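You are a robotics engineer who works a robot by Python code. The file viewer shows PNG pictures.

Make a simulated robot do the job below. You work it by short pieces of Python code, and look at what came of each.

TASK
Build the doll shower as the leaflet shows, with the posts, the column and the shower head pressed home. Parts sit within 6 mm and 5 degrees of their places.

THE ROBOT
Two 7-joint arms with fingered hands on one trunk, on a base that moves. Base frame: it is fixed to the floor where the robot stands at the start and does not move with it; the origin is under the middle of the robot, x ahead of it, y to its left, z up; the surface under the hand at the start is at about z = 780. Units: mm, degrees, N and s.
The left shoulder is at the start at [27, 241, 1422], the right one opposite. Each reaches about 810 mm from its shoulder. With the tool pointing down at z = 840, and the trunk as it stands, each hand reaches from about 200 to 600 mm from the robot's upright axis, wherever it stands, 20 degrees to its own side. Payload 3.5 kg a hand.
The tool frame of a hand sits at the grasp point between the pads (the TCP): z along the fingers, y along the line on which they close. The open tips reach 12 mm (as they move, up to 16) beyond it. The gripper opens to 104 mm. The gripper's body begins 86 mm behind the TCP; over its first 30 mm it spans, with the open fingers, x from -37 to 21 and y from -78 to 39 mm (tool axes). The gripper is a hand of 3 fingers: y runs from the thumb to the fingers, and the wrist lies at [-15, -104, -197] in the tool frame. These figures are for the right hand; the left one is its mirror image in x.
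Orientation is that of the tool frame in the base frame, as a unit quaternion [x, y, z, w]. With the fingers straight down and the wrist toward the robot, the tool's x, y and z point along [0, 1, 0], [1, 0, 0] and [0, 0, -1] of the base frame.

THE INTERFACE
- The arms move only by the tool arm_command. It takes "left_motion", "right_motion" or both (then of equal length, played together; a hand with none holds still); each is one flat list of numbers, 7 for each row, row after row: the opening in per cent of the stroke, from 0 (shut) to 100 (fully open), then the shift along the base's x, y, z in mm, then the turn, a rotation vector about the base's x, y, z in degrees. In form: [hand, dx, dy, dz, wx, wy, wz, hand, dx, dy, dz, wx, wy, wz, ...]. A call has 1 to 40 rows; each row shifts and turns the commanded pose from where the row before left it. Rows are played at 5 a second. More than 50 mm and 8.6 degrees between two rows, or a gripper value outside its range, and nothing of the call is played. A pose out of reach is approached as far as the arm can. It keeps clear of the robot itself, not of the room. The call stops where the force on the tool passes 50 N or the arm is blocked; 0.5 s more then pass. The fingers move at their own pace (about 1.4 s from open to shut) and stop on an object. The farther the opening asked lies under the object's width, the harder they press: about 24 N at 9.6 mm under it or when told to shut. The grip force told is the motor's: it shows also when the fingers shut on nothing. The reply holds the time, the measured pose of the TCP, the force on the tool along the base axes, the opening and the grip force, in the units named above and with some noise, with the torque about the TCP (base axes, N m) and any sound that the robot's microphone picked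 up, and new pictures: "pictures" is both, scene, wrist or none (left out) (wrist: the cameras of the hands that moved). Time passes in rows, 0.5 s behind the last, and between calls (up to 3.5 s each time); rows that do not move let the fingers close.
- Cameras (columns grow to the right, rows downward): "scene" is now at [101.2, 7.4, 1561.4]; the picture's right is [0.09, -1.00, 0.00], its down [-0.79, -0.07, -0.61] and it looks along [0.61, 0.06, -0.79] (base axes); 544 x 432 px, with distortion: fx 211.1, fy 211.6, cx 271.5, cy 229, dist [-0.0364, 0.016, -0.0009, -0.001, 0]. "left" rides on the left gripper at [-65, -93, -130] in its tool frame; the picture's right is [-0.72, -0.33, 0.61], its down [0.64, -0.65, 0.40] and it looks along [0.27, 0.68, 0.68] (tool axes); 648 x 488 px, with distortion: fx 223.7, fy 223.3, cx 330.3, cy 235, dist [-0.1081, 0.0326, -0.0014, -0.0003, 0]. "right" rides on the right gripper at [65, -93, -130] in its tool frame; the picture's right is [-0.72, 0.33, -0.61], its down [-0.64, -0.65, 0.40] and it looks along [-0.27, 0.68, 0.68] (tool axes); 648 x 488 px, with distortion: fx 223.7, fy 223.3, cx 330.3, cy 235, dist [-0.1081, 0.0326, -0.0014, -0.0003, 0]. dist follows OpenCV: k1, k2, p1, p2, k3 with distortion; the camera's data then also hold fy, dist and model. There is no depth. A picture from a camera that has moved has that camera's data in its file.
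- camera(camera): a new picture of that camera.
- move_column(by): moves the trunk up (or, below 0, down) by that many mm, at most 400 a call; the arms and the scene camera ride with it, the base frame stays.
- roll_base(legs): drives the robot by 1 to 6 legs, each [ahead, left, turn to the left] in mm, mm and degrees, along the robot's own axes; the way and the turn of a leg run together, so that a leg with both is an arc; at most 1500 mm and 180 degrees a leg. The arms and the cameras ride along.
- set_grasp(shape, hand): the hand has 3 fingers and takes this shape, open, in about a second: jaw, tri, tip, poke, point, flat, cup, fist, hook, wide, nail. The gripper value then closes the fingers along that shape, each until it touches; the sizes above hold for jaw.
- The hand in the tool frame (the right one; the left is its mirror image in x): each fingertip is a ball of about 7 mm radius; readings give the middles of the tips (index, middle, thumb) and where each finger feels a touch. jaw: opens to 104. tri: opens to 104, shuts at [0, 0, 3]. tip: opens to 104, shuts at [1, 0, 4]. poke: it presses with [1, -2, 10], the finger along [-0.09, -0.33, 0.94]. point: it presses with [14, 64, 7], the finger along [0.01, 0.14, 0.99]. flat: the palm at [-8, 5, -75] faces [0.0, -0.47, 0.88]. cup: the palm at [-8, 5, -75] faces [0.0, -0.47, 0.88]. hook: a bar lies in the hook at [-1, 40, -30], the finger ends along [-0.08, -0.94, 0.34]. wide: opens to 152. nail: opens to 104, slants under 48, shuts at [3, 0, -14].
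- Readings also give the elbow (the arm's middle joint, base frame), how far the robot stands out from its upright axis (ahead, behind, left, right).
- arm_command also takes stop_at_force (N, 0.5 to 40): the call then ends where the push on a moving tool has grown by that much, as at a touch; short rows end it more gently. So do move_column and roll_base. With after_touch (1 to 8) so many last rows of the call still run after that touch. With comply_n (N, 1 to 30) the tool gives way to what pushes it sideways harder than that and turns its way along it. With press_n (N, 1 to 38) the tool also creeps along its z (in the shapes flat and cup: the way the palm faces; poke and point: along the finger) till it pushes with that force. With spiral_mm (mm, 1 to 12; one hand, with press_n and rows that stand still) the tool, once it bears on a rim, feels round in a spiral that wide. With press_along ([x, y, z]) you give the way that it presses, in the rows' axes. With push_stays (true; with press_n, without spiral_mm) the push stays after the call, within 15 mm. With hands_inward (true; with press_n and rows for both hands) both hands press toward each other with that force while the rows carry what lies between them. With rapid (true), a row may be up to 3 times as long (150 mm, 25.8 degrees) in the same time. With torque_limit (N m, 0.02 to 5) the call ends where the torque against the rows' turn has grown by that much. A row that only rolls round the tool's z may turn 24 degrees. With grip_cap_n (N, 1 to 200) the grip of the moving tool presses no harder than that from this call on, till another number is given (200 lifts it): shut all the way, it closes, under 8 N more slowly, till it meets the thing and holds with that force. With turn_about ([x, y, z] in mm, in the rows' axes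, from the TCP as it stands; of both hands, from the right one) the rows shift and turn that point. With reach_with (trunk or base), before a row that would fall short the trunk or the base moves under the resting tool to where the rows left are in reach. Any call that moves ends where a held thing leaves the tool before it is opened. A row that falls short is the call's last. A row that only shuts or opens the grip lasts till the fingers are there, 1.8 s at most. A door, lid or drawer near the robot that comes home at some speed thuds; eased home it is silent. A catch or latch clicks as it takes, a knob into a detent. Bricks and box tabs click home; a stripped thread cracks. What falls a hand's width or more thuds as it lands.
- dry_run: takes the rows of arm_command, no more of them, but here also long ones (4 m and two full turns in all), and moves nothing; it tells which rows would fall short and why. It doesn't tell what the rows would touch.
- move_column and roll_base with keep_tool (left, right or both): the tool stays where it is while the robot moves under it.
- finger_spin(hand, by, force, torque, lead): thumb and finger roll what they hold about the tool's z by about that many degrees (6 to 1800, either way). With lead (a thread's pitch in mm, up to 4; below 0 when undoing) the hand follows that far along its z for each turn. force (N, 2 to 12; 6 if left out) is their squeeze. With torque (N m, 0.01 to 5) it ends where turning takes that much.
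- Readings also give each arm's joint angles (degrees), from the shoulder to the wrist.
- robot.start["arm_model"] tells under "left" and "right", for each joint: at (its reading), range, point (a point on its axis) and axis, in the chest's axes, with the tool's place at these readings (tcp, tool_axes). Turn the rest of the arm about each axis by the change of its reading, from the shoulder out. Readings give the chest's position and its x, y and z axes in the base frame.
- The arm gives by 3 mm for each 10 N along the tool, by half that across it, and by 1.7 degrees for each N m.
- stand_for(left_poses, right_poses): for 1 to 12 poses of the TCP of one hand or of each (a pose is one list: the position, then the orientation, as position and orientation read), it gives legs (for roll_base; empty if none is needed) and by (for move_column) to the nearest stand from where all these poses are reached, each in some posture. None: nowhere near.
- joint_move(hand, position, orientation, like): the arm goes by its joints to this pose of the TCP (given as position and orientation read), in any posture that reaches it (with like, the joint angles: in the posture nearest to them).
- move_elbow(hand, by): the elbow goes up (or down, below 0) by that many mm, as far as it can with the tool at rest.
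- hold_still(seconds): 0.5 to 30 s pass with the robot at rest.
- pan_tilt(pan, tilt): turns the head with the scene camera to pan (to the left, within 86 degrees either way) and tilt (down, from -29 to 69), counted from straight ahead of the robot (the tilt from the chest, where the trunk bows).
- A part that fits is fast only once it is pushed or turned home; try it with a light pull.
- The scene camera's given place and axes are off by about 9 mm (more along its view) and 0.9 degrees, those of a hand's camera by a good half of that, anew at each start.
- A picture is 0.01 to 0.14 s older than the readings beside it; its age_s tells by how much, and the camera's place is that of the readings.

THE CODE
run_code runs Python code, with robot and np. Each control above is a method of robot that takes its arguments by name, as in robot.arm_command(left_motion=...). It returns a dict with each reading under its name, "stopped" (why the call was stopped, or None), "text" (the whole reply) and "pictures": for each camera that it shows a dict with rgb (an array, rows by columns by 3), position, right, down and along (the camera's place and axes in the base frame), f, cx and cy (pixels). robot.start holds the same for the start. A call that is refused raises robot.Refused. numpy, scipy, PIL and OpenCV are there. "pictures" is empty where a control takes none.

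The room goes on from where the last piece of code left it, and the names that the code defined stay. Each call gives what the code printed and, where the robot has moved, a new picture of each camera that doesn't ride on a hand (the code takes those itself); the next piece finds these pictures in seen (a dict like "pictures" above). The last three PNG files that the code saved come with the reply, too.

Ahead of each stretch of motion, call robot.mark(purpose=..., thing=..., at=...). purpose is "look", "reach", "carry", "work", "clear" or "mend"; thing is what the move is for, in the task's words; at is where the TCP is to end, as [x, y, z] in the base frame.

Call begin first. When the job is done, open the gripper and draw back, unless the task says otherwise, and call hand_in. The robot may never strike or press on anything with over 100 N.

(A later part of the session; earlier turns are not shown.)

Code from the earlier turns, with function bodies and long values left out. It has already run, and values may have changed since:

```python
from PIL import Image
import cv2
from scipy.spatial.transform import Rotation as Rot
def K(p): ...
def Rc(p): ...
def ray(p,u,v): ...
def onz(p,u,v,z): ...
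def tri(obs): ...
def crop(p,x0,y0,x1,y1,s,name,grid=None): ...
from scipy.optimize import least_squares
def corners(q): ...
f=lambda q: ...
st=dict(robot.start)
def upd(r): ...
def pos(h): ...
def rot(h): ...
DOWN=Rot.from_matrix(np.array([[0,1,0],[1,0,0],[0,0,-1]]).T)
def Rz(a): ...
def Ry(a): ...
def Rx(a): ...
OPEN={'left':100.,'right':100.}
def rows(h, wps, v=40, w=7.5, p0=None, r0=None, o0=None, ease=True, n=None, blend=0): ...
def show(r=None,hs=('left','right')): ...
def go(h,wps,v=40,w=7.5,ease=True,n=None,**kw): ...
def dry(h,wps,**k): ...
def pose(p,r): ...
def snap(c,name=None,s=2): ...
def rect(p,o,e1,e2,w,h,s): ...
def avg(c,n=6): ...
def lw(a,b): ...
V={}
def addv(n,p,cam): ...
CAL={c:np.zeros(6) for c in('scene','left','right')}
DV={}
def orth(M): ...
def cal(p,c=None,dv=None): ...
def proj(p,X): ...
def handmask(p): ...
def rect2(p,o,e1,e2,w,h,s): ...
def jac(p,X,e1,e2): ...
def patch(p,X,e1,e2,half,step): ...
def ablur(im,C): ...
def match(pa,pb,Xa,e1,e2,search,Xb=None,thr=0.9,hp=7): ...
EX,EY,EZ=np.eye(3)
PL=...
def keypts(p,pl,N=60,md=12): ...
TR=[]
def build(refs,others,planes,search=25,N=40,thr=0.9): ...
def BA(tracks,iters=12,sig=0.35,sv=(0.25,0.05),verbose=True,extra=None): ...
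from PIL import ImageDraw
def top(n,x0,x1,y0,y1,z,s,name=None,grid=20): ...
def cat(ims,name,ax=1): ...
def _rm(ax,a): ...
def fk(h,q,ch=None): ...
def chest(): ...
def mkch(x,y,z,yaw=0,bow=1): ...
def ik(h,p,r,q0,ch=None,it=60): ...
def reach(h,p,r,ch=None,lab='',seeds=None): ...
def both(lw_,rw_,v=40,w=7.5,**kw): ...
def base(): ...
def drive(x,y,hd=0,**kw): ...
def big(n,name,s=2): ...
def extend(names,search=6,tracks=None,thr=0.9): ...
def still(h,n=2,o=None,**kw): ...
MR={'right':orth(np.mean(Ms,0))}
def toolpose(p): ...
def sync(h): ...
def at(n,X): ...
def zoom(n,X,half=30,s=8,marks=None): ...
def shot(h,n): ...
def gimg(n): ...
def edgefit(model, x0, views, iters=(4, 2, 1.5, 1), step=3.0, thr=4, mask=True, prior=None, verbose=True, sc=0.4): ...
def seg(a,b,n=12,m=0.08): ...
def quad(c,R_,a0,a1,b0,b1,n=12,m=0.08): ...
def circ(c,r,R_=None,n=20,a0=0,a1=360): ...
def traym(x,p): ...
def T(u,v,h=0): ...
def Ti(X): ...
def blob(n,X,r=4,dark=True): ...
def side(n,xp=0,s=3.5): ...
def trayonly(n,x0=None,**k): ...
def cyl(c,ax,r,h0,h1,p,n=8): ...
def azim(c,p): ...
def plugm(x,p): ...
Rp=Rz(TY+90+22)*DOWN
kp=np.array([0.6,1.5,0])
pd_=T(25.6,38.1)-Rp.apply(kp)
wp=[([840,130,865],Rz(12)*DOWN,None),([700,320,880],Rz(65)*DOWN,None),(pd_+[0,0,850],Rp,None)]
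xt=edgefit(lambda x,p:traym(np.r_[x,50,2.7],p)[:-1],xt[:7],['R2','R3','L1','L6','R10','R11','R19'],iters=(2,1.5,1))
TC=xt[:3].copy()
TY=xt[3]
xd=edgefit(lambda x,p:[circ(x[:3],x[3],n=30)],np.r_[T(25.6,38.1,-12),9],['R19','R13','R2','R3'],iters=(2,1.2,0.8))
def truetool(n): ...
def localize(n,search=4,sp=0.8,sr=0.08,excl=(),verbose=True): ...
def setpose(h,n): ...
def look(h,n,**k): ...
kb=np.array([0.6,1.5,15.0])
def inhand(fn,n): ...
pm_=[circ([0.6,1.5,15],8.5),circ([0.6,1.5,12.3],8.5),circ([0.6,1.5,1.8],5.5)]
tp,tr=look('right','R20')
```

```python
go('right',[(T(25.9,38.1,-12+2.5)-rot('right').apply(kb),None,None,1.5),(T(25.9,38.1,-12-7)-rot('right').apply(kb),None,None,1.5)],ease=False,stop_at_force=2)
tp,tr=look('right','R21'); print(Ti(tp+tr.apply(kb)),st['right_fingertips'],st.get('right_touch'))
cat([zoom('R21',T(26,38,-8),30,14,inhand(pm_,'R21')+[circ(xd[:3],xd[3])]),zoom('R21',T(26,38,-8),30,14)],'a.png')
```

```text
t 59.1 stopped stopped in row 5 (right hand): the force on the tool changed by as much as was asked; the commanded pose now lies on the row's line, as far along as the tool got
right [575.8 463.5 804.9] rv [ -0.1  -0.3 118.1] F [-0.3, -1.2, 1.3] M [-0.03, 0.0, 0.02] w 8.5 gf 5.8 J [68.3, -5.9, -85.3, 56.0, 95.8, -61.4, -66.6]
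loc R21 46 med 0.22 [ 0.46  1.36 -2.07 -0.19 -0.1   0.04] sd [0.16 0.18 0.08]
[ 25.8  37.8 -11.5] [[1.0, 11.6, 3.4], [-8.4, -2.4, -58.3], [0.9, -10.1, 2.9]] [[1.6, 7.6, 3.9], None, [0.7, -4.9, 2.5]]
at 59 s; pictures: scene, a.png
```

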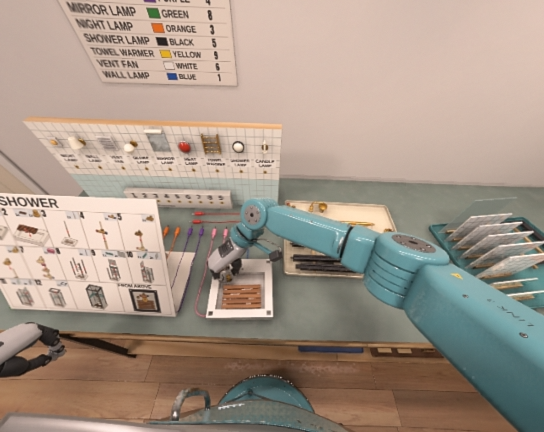

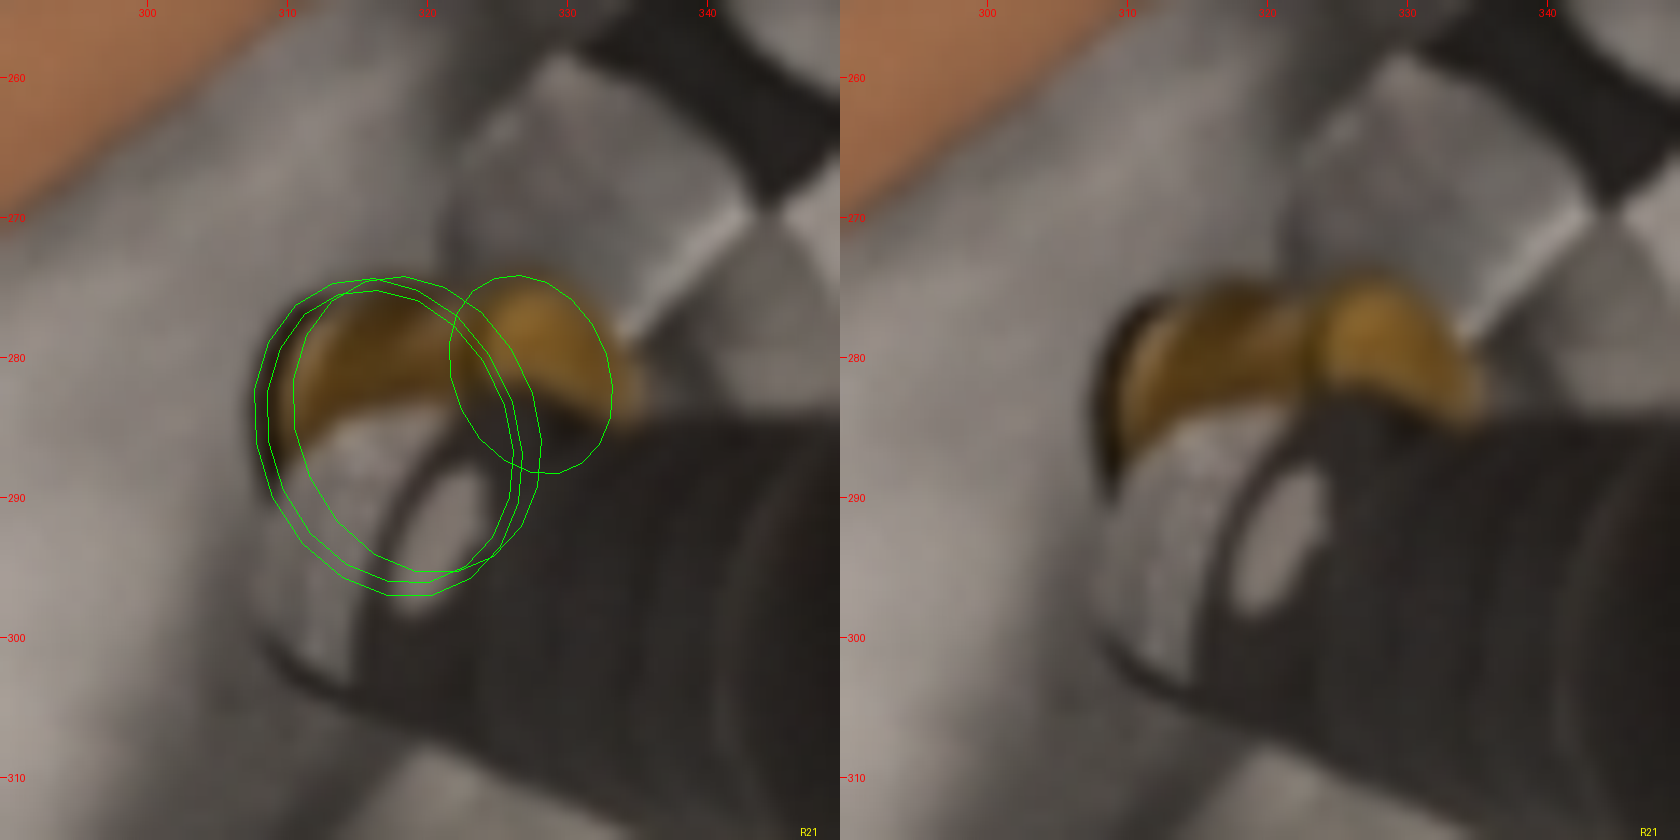

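```python
r=upd(robot.hold_still(seconds=0.6)); print(st['right_mean force'],st['right_moment'],st.get('right_touch'),pos('right'))
def rel(h,steps,**kw):
    m=[]
    for s in steps:
        s=list(map(float,s)); m+=[OPEN[h]]+s+[0.]*(6-len(s))
    r=upd(robot.arm_command(**{h+'_motion':m},**kw)); show(hs=[h]); return r
dx=Rp.apply([0.8,-0.2,0])
rel('right',[dx+[0,0,0.3]]+[[0,0,-1]]*5,stop_at_force=2)
tp,tr=look('right','R22'); print(Ti(tp+tr.apply(kb)),st['right_fingertips'],st.get('right_touch'))
cat([zoom('R22',T(26,38,-8),30,14,inhand(pm_,'R22')+[circ(xd[:3],xd[3])]),zoom('R22',T(26,38,-8),30,14)],'a.png')
```

```text
[-0.54, -0.18, 1.26] [-0.05, 0.02, 0.0] [[1.6, 6.6, 4.3], None, [-0.1, -5.0, 2.5]] [575.8 463.5 804.9]
t 61.2 stopped stopped in row 5 (right hand): the force on the tool changed by as much as was asked; the commanded pose now lies on the row's line, as far along as the tool got
right [576.1 462.7 803.8] rv [ -0.1  -0.3 118.1] F [-0.8, -0.4, 0.6] M [-0.02, 0.02, 0.02] w 10.3 gf 6.3 J [68.2, -5.8, -85.2, 56.1, 95.6, -61.4, -66.5]
loc R22 46 med 0.22 [ 0.54  1.19 -0.16 -0.13 -0.02  0.08] sd [0.15 0.18 0.08]
[ 25.1  37.9 -12.3] [[1.0, 11.6, 3.4], [-8.4, -2.4, -58.3], [0.4, -10.9, 1.8]] [[0.5, 8.0, 4.5], None, [0.9, -5.2, 2.7]]
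at 61 s; pictures: scene, a.png
```

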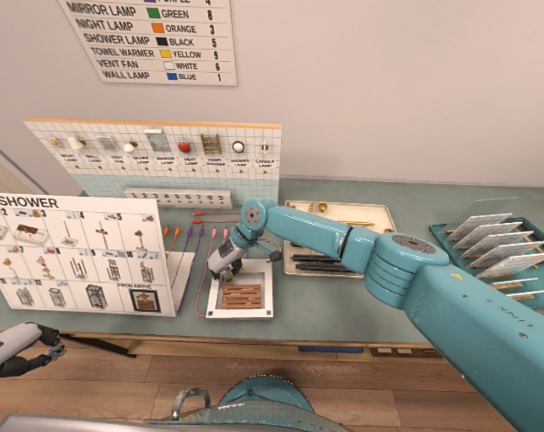

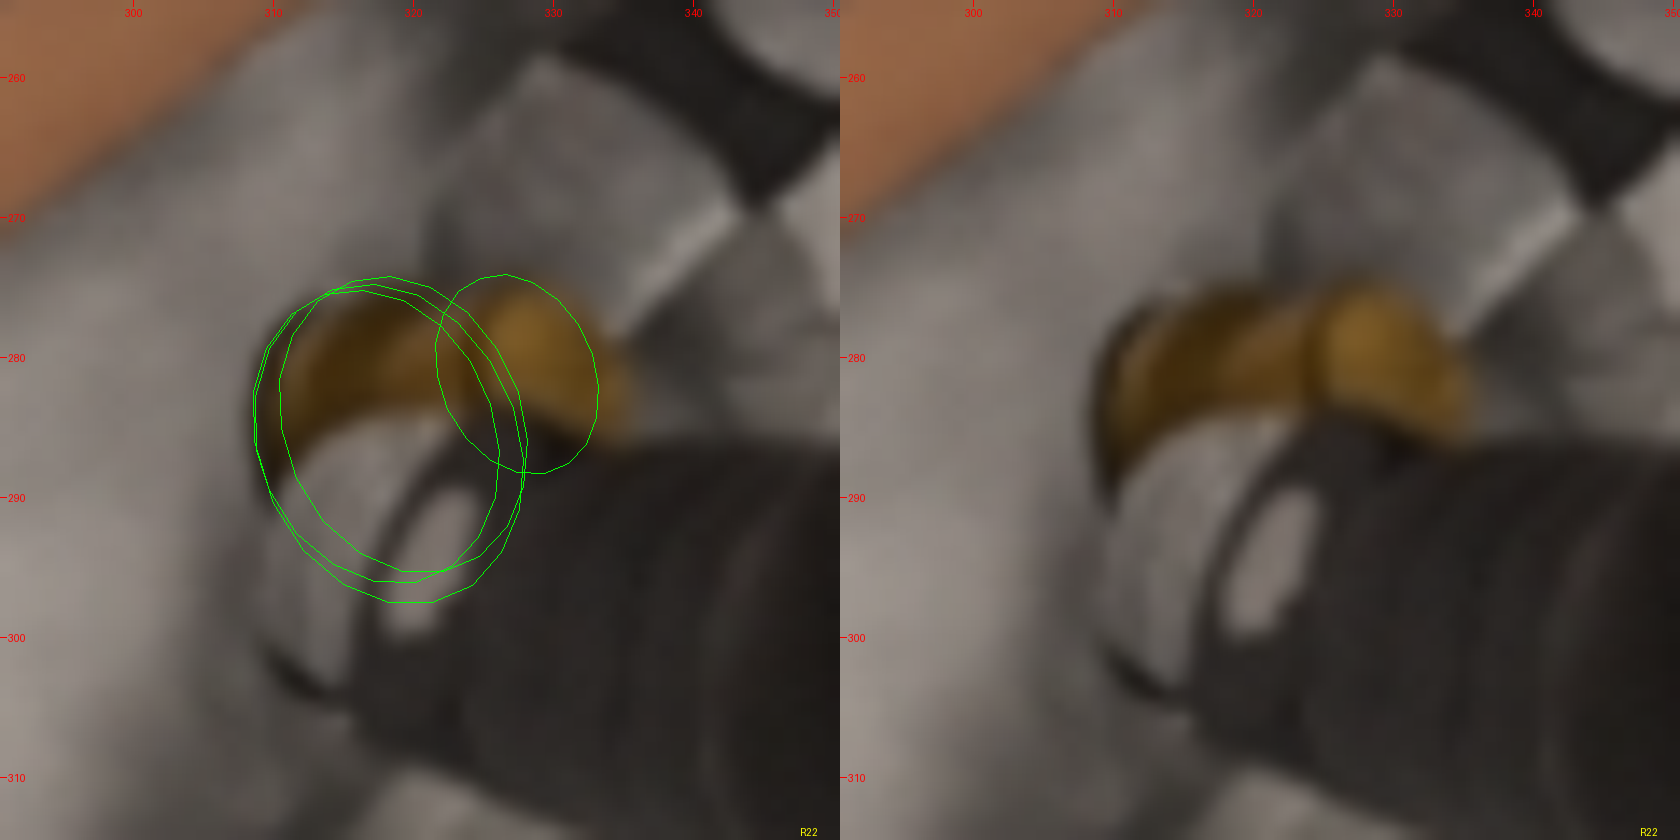

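```python
rel('right',[[0,0,0.7],Rp.apply([-0.1,-0.8,0]),[0,0,-0.7],[0,0,-0.7],[0,0,-0.7]],stop_at_force=2)
print(st['right_fingertips'],st.get('right_touch'))
tp,tr=look('right','R23'); print(Ti(tp+tr.apply(kb)))
cat([zoom('R23',T(26,38,-8),30,14,inhand(pm_,'R23')+[circ(xd[:3],xd[3])]),zoom('R23',T(26,38,-8),30,14)],'a.png')
```

```text
t 62.8 stopped stopped in row 5 (right hand): the force on the tool changed by as much as was asked; the commanded pose now lies on the row's line, as far along as the tool got
right [575.7 461.1 803.5] rv [ -0.1  -0.3 118.1] F [0.6, -0.3, 0.0] M [-0.03, -0.02, 0.0] w 10.2 gf 6.2 J [68.2, -5.6, -85.2, 56.3, 95.6, -61.4, -66.5]
[[1.0, 11.6, 3.4], [-8.4, -2.4, -58.3], [0.4, -10.9, 1.8]] [[0.2, 6.4, 4.1], None, [0.0, -5.6, 4.5]]
loc R23 48 med 0.23 [ 0.27 -0.41 -0.84 -0.14 -0.05  0.08] sd [0.16 0.18 0.08]
[ 25.3  36.7 -12.5]
at 63 s; pictures: scene, a.png
```

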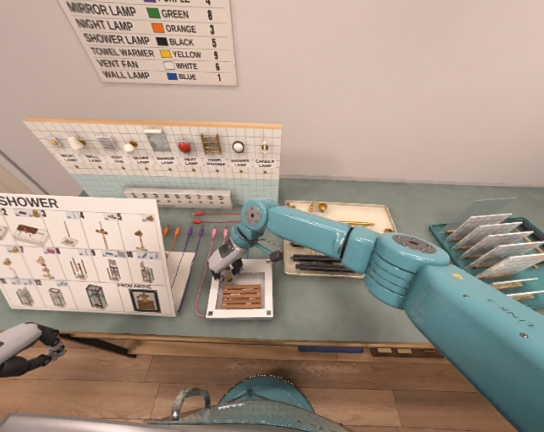

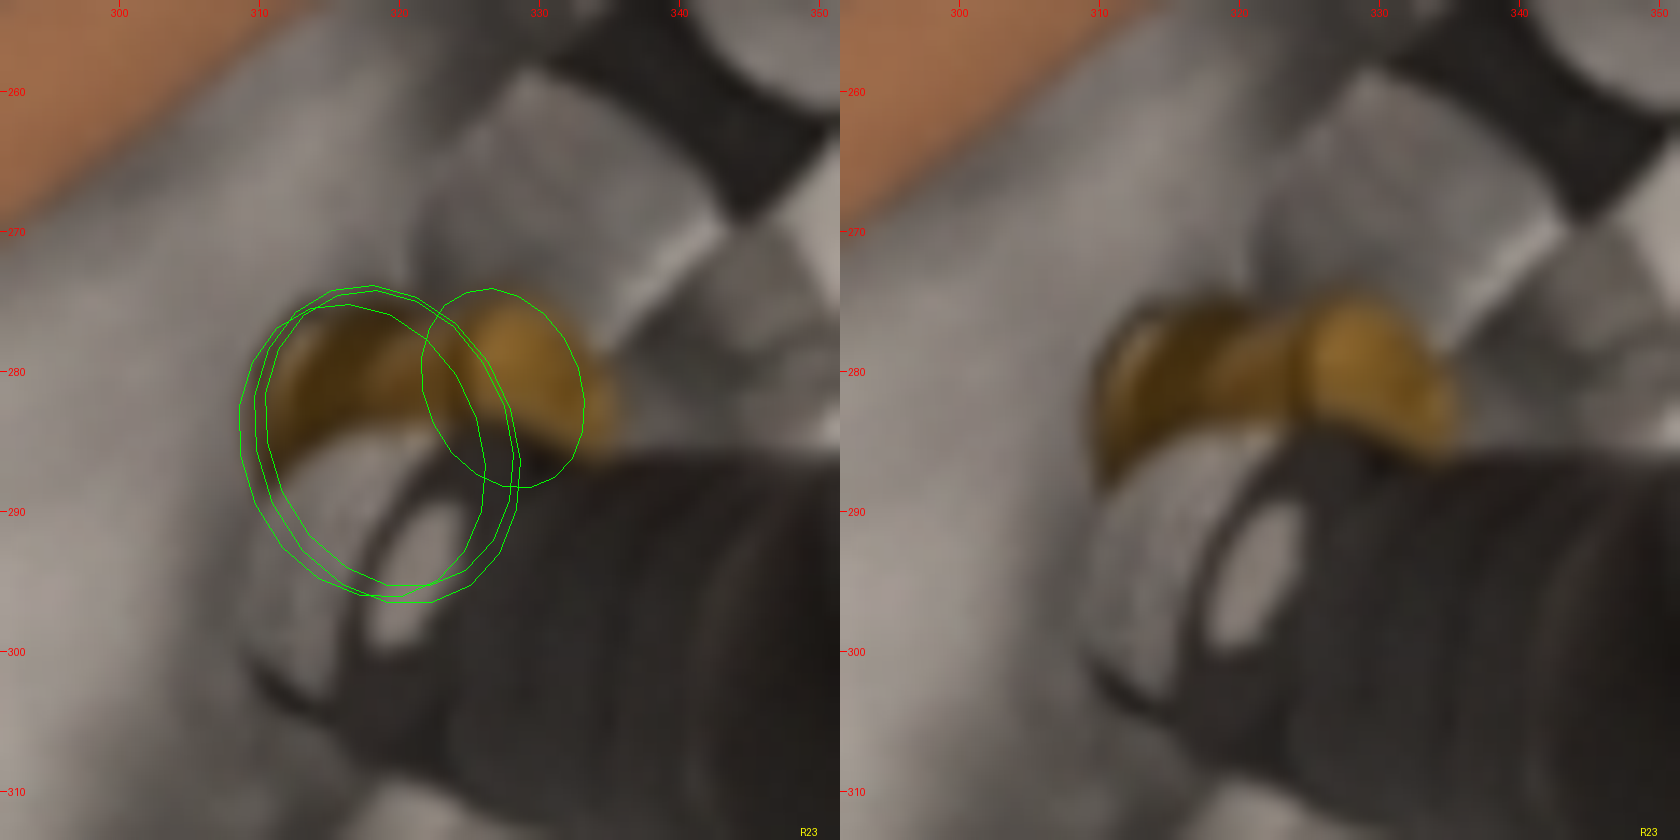

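```python
rel('right',[Rz(TY).apply([0.3,0.8,0.4])])
robot.mark(purpose='clear',thing='drain plug',at=list(T(26,38,45)))
still('right',2,o=15)
shot('right','R24')
go('right',[(pos('right')+[0,0,40],None,None)],v=15)
look('right','R25')
cat([zoom('R24',T(26,38,-8),30,12),zoom('R25',T(26,38,-8),30,12,[circ(xd[:3],xd[3]),circ(T(26,38,-12-3+13.5),5.5)]),],'a.png')
cat([zoom('R25',T(26,38,-8),20,20)],'b.png')
```

```text
t 63.1 stopped None
right [576.9 463.2 804.1] rv [ -0.1  -0.3 118.1] F [-0.1, -0.4, -0.2] M [0.0, 0.04, 0.0] w 10.2 gf 5.6 J [68.2, -6.0, -85.1, 55.7, 95.7, -61.6, -66.8]
t 64.1 stopped None
right [577.1 463.4 804.2] rv [ -0.1  -0.3 118.1] F [0.8, -0.4, 0.9] M [0.03, 0.01, -0.01] w 14.1 gf 0.0 J [68.2, -5.9, -85.1, 55.8, 95.6, -61.5, -66.7]
t 65.4 stopped None
right [577.6 462.5 843.9] rv [ -0.1  -0.3 118.1] F [0.2, -0.3, -0.1] M [-0.02, 0.01, 0.01] w 17.4 gf 0.0 J [71.7, -3.8, -83.5, 62.7, 95.3, -64.0, -60.8]
loc R25 63 med 0.17 [-0.08  1.63 -0.68 -0.18  0.02 -0.05] sd [0.15 0.13 0.07]
at 65 s; pictures: scene, a.png, b.png
```

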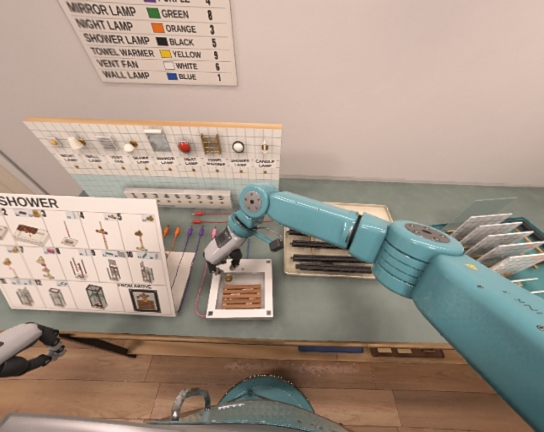

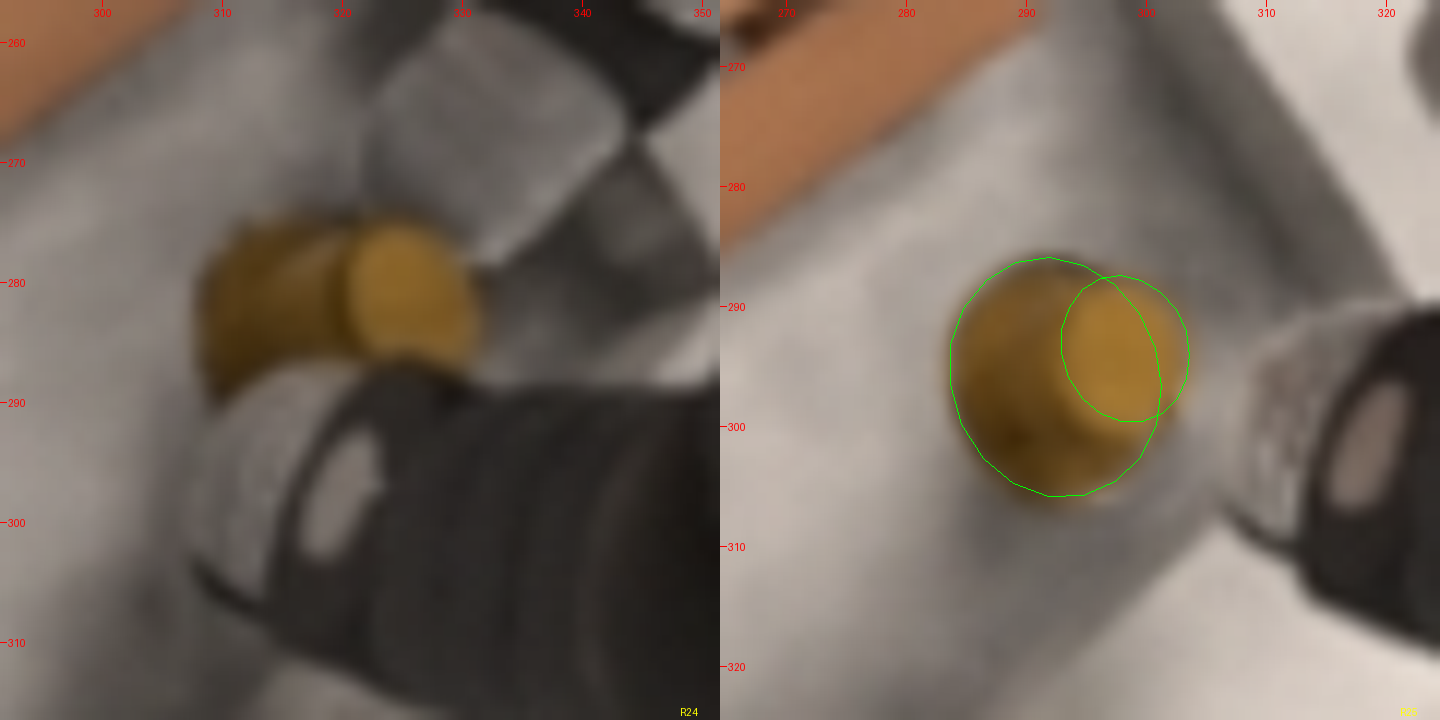

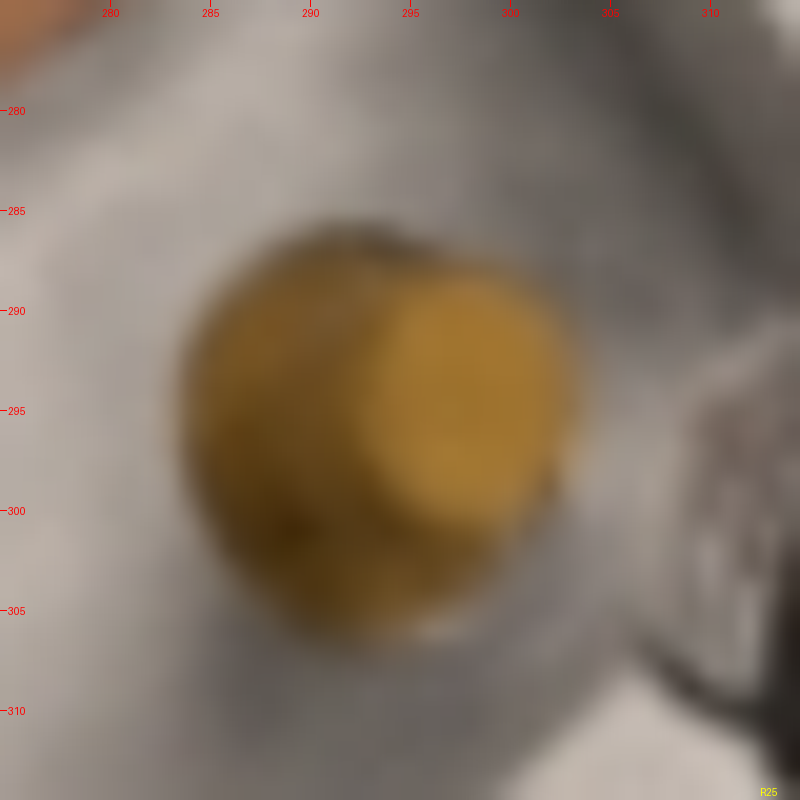

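```python
def colm(x,p,rails=False):
    o=np.array(x[:3]); ax=Rz(x[3]).apply([0,np.cos(np.radians(x[4])),np.sin(np.radians(x[4]))]); r0,r1,r2,r3=x[5:9]
    return cyl(o,ax,r0,1,12,p,4)+cyl(o,ax,r1,14,133,p,24)+cyl(o,ax,r2,136,178,p,10)+cyl(o,ax,r3,181,245,p,14)
xc=edgefit(colm,[825.5,5,788,2.2,0,2.5,4.5,3.2,2],['R14','R15','R16','R18','R9'],iters=(3,2,1.2,0.8))
ax=Rz(xc[3]).apply(EY); o=xc[:3]
ims=[]
for n in ['R15','R16','R18','R14']:
    im=rect(cal(n),o+ax*260+np.cross(ax,EZ)*18,-ax,-np.cross(ax,EZ),275,36,5); I=Image.fromarray(im); d=ImageDraw.Draw(I)
    for s in range(0,260,10): d.line([((260-s)*5,0),((260-s)*5,10)],fill=(255,0,0)); d.text(((260-s)*5+2,8),str(s),fill=(255,0,0))
    ims.append(np.array(I))
cat(ims,'a.png',0)
cat([zoom('R19',(388,75),60,8),zoom('R15',o+ax*128,25,16)],'b.png')
```

```text
code31:11: RuntimeWarning: invalid value encountered in sqrt
  return [seg(c+ax*h0+r*(s*e*np.sqrt(1-k*k)-d*k),c+ax*h1+r*(s*e*np.sqrt(1-k*k)-d*k),n) for s in(-1,1)]
fit [ 822.22   12.38  795.42    1.02   -2.65 2251.45    5.28    2.3     0.8 ] sd [0.18 2.45 0.48 0.05 0.16 0.   0.05 0.05 0.03] n 262 med 0.21
at 65 s; pictures: a.png, b.png
```

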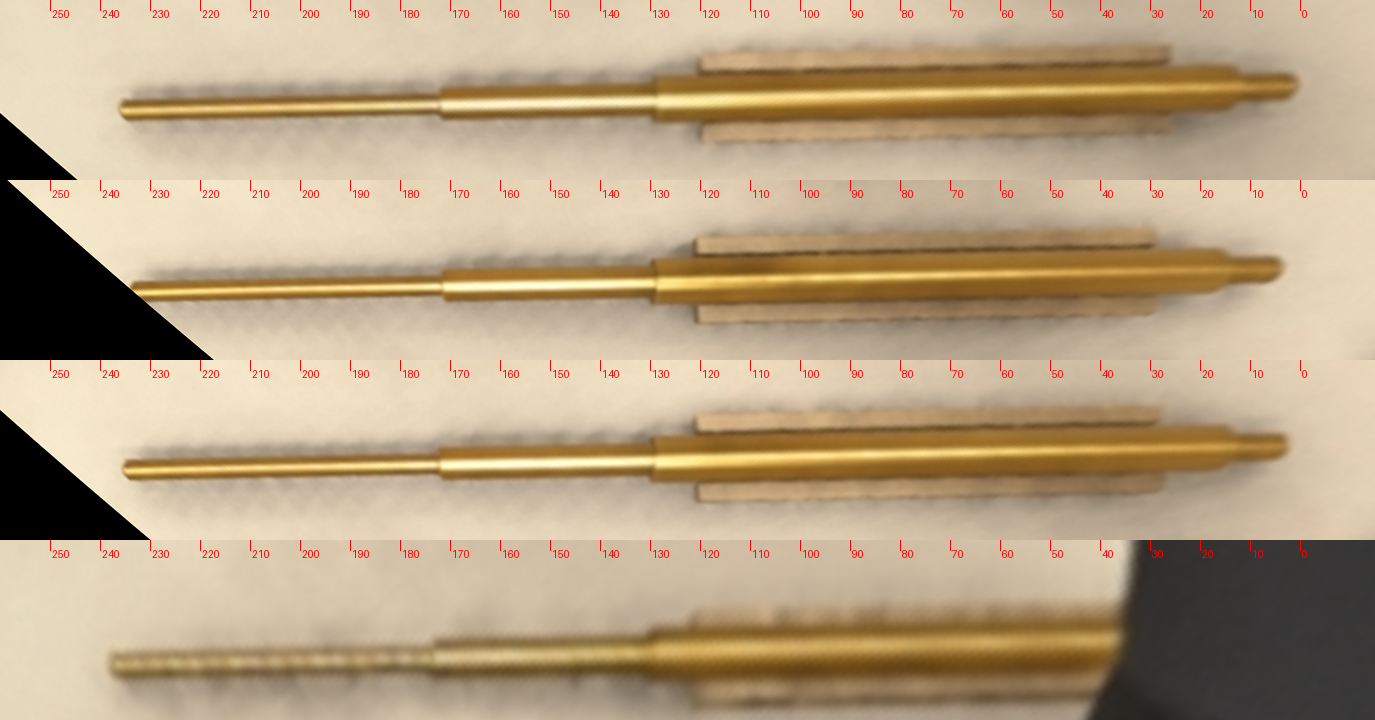

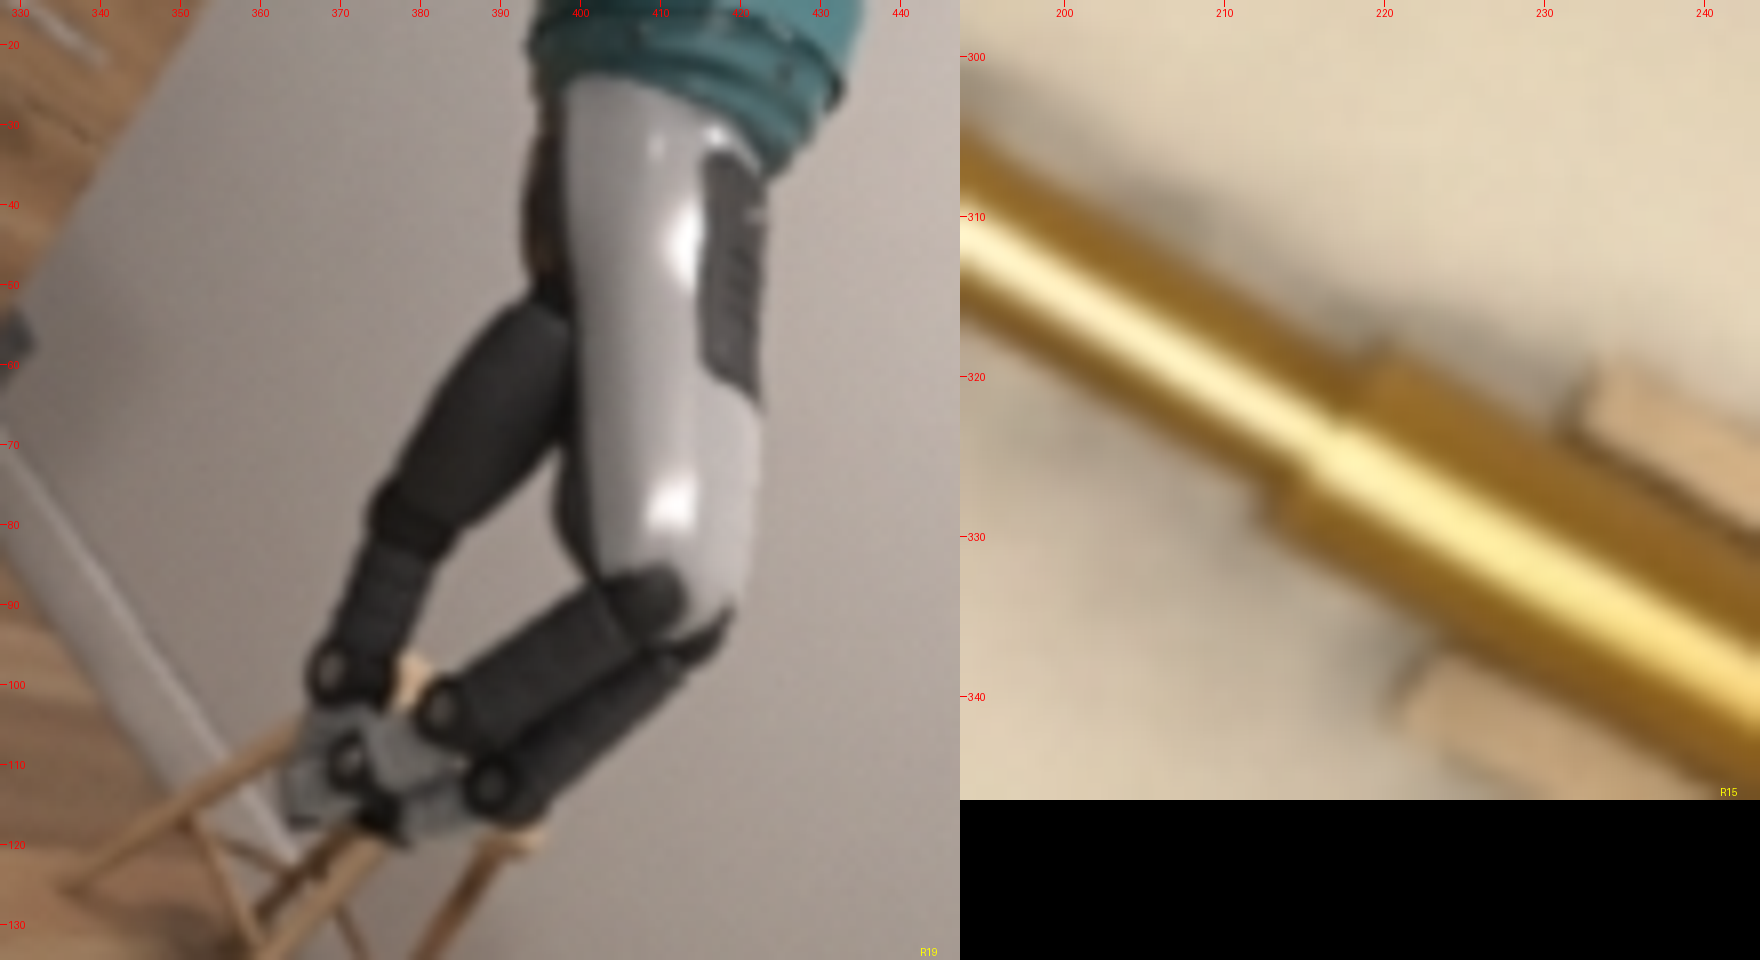

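```python
def f_gold(im):
    im=im.astype('f4'); return np.clip((im[...,0]-im[...,2])/(im[...,0]+im[...,2]+20),0,0.5)*300
def f_dark(im): return 255-im.astype('f4').mean(2)
def f_light(im): return im.astype('f4').mean(2)
def pfit(model,x0,views,feat,iters=(3,2,1.2,1),thr=3,mask=False,prior=None,verbose=True,sc=0.3,getp=None):
    # model(x,cam)-> list of (polyline, inside point(s)); feat is higher inside
    x=np.array(x0,float); ps={n:(getp or cal)(n) for n in views}; F={n:np.ascontiguousarray((feat[n] if isinstance(feat,dict) else feat)(V[n]['rgb']),'f4') for n in views}
    for w in iters:
        data=[]
        for n in views:
            p=ps[n];im=F[n]; hm=mask[n] if isinstance(mask,dict) and n in mask else handmask(p) if mask is True else None
            for k,(pl,ins) in enumerate(model(x,p)):
                uv=proj(p,pl); tg=np.gradient(uv,axis=0); tg/=np.linalg.norm(tg,axis=1)[:,None]+1e-9; nr=tg[:,::-1]*[1,-1]
                sg=np.sign(np.sum((proj(p,ins)-uv)*nr,1)); nr=nr*sg[:,None]
                s=np.arange(-w-.5,w+.51,.25); Q=np.clip(uv[:,None]+nr[:,None]*s[None,:,None],-10,1000).astype('f4')
                ok=(uv[:,0]>3)&(uv[:,1]>3)&(uv[:,0]<im.shape[1]-4)&(uv[:,1]<im.shape[0]-4)
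                if hm is not None: ui=np.clip(np.round(uv),0,[im.shape[1]-1,im.shape[0]-1]).astype(int); ok&=hm[ui[:,1],ui[:,0]]>0
                pr=cv2.remap(im,Q[...,0],Q[...,1],cv2.INTER_CUBIC)
                g=pr[:,4:]-pr[:,:-4]; ss=s[2:-2]; j=g.argmax(1); ok&=(j>0)&(j<g.shape[1]-1)&(g.max(1)>thr)
                I=np.where(ok)[0]
                if len(I)==0: continue
                a,b,c=g[I,j[I]-1],g[I,j[I]],g[I,j[I]+1]; off=ss[j[I]]+.25*.5*(a-c)/(a-2*b+c-1e-9)
                data.append((n,k,I,uv[I]+nr[I]*off[:,None],nr[I]))
        def res(x,pr_=True):
            out=[];cache={}
            for n,k,I,q,nr in data:
                if n not in cache: cache[n]=model(x,ps[n])
                r=np.sum((proj(ps[n],cache[n][k][0][I])-q)*nr,1)
                if pr_: s_=sc*(2 if w>1.6 else 1); r=np.sign(r)*s_*np.sqrt(np.log1p((r/s_)**2))
                out.append(r)
            if prior is not None and pr_: out.append((x-np.array(x0))/np.array(prior)*0.3)
            return np.concatenate(out)
        s=least_squares(res,x); x=s.x
    r=res(x,False)
    if verbose:
        sd=np.sqrt(np.diag(np.linalg.pinv(s.jac.T@s.jac)))*0.3
        with np.printoptions(precision=2): print('fit',x,'sd',sd,'n',len(r),'med',round(float(np.median(abs(r))),2))
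    return x
def cylp(c,ax,r,h0,h1,p,n=8):
    c=np.array(c,float); ax=np.array(ax,float); ins=seg(c+ax*h0,c+ax*h1,n); return [(l,ins) for l in cyl(c,ax,r,h0,h1,p,n)]
def circp(c,r,R_=None,n=16,a0=0,a1=360): return (circ(c,r,R_,n,a0,a1),np.array([c],float))
def frame(ax):
    ax=np.array(ax,float); e1=np.cross(ax,EZ if abs(ax[2])<0.9 else EY); e1/=np.linalg.norm(e1); return Rot.from_matrix(np.array([e1,np.cross(ax,e1),ax]).T)
def endcap(c,ax,r,p,sg,n=7):
    # silhouette arc of the end disc; sg=+1: the body lies at -ax
    Fm=frame(ax); d=Fm.inv().apply(p['position']-np.array(c)); a=np.degrees(np.arctan2(d[1],d[0]))
    if d[2]*sg>0: a+=180
    return (circ(c,r,Fm,n,a-45,a+45),np.array([np.array(c)-sg*np.array(ax)*8]))
def lines(m): return [l for l,i in m]
def colm(x,p):
    o=np.array(x[:3]); ax=Rz(x[3]).apply([0,np.cos(np.radians(x[4])),np.sin(np.radians(x[4]))]); r0,r1,r2,r3,Lc=x[5:10]
    return cylp(o,ax,r0,2,11,p,4)+cylp(o,ax,r1,16,133,p,24)+cylp(o,ax,r2,138,177,p,10)+cylp(o,ax,r3,183,243,p,14)+[endcap(o,ax,r0*.7,p,-1),endcap(o+ax*Lc,ax,r3*.8,p,1)]
for n in('R16','R18'): localize(n)
xc=pfit(colm,[825.3,5,788,2.1,0,2.5,4.5,3.2,2,246],['R14','R15','R16','R18','R9'],f_gold,prior=[5,5,5,2,.3,.5,.5,.5,.5,5],iters=(3,2,2,1.2,1))
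ax=Rz(xc[3]).apply(EY); o=xc[:3]
ims=[]
for n in ['R15','R16','R18','R14']:
    im=rect(cal(n),o+ax*260+np.cross(ax,EZ)*18,-ax,-np.cross(ax,EZ),275,36,5); I=Image.fromarray(im); d=ImageDraw.Draw(I)
    for s in range(0,260,10): d.line([((260-s)*5,0),((260-s)*5,10)],fill=(255,0,0)); d.text(((260-s)*5+2,8),str(s),fill=(255,0,0))
    ims.append(np.array(I))
cat(ims,'a.png',0)
tp,tr=toolpose(V['L9'])
im=rect(cal('R19'),tp+tr.apply([0,-150,-200]),tr.apply(EY),tr.apply(EZ),240,230,4); I=Image.fromarray(im); d=ImageDraw.Draw(I)
for y in range(-140,90,20):
    for z in range(-180,30,20): a,b=(y+150)*4,(z+200)*4; d.ellipse([a-1.5,b-1.5,a+1.5,b+1.5],fill=(255,0,0) if (y or z) else (0,255,0))
I.save('b.png')
```

```text
loc R16 9 med 0.32 [-0.13  0.68  1.5  -0.03  0.04  0.03] sd [0.28 0.3  0.11]
loc R18 11 med 0.09 [ 0.28  0.28 -0.88 -0.03  0.01  0.01] sd [0.27 0.22 0.13]
fit [825.26   7.23 786.33   2.3    0.15   2.21   5.24   3.08   1.9  244.77] sd [0.06 0.19 0.18 0.02 0.07 0.09 0.03 0.03 0.02 0.2 ] n 487 med 0.27
at 65 s; pictures: a.png, b.png
```

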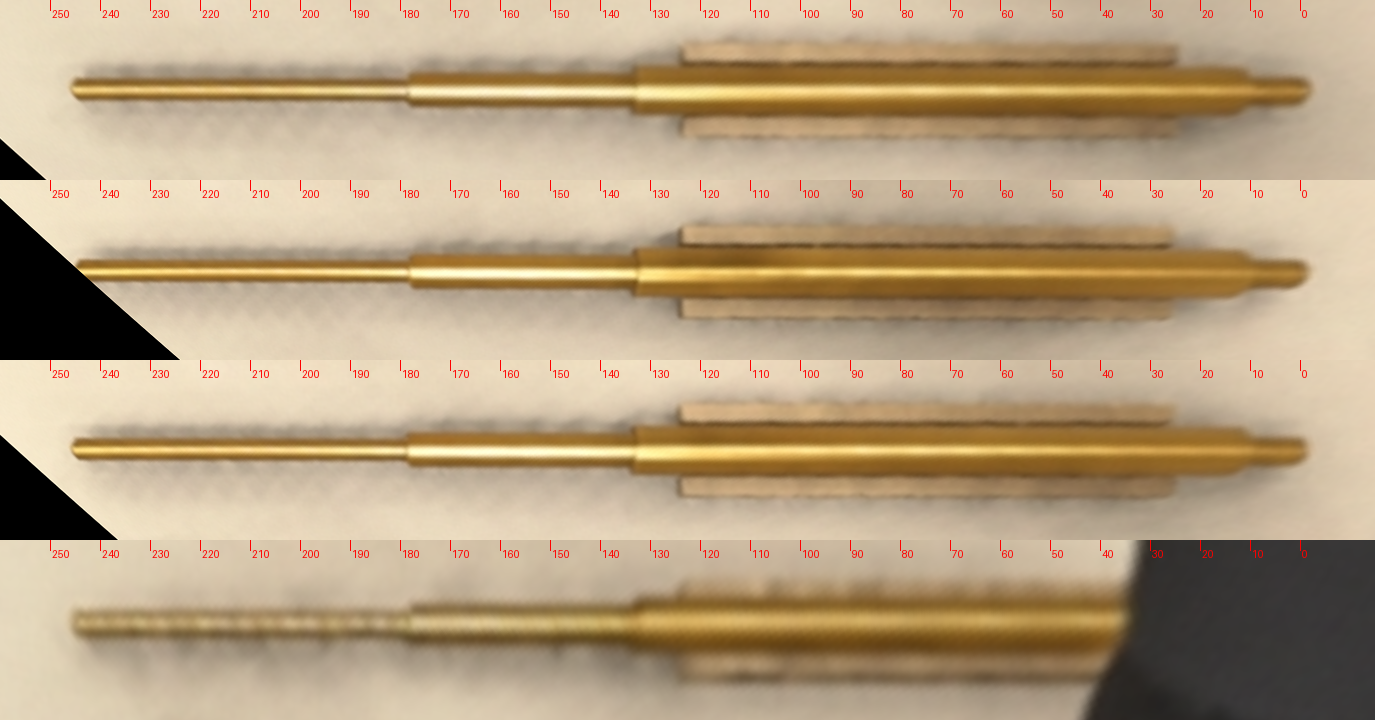

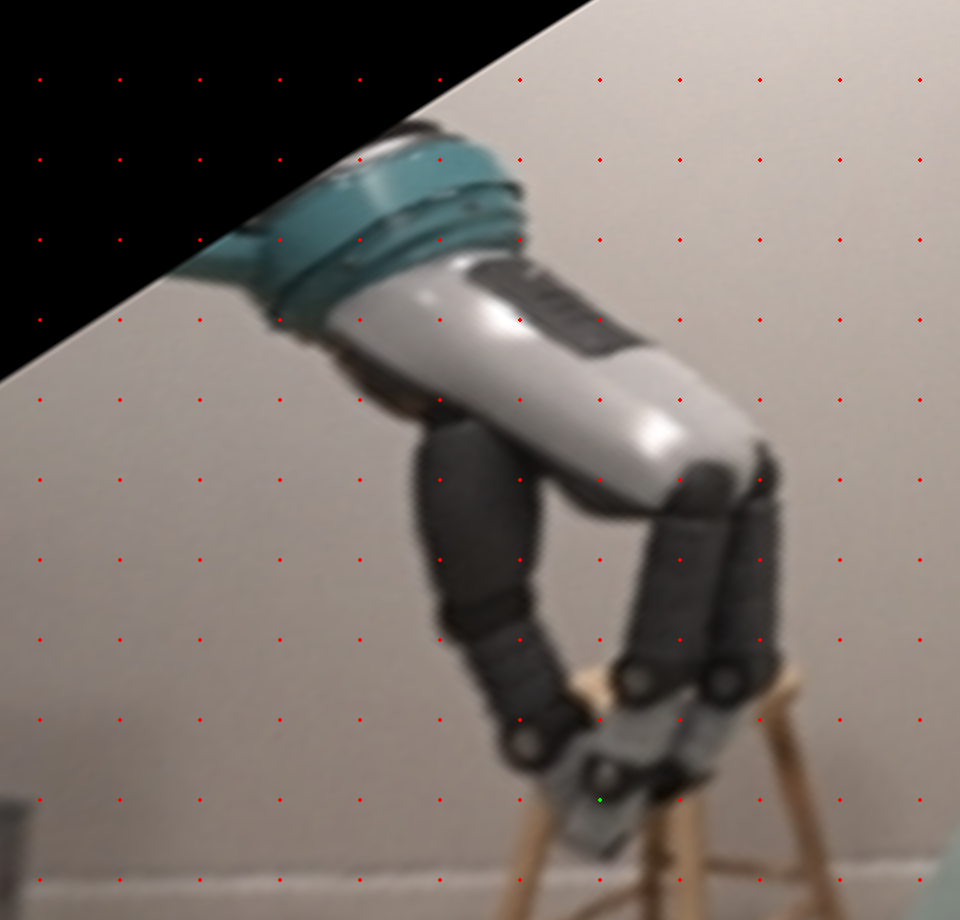

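```python
cat([np.hstack([zoom(n,[872,208,803],h,int(600/(2*h))) for n,h in(('R15',50),('R16',60))]),np.hstack([zoom(n,[872,208,803],30,10) for n in('R14','R9')])],'a.png',0)
cat([np.hstack([zoom('R15',[870,298,790],50,6),zoom('R14',[870,298,790],25,12)]),np.hstack([zoom('R15',[790,-30,790],30,10),zoom('R9',[790,-30,790],15,20)])],'b.png',0)
```

```text
at 65 s; pictures: a.png, b.png
```

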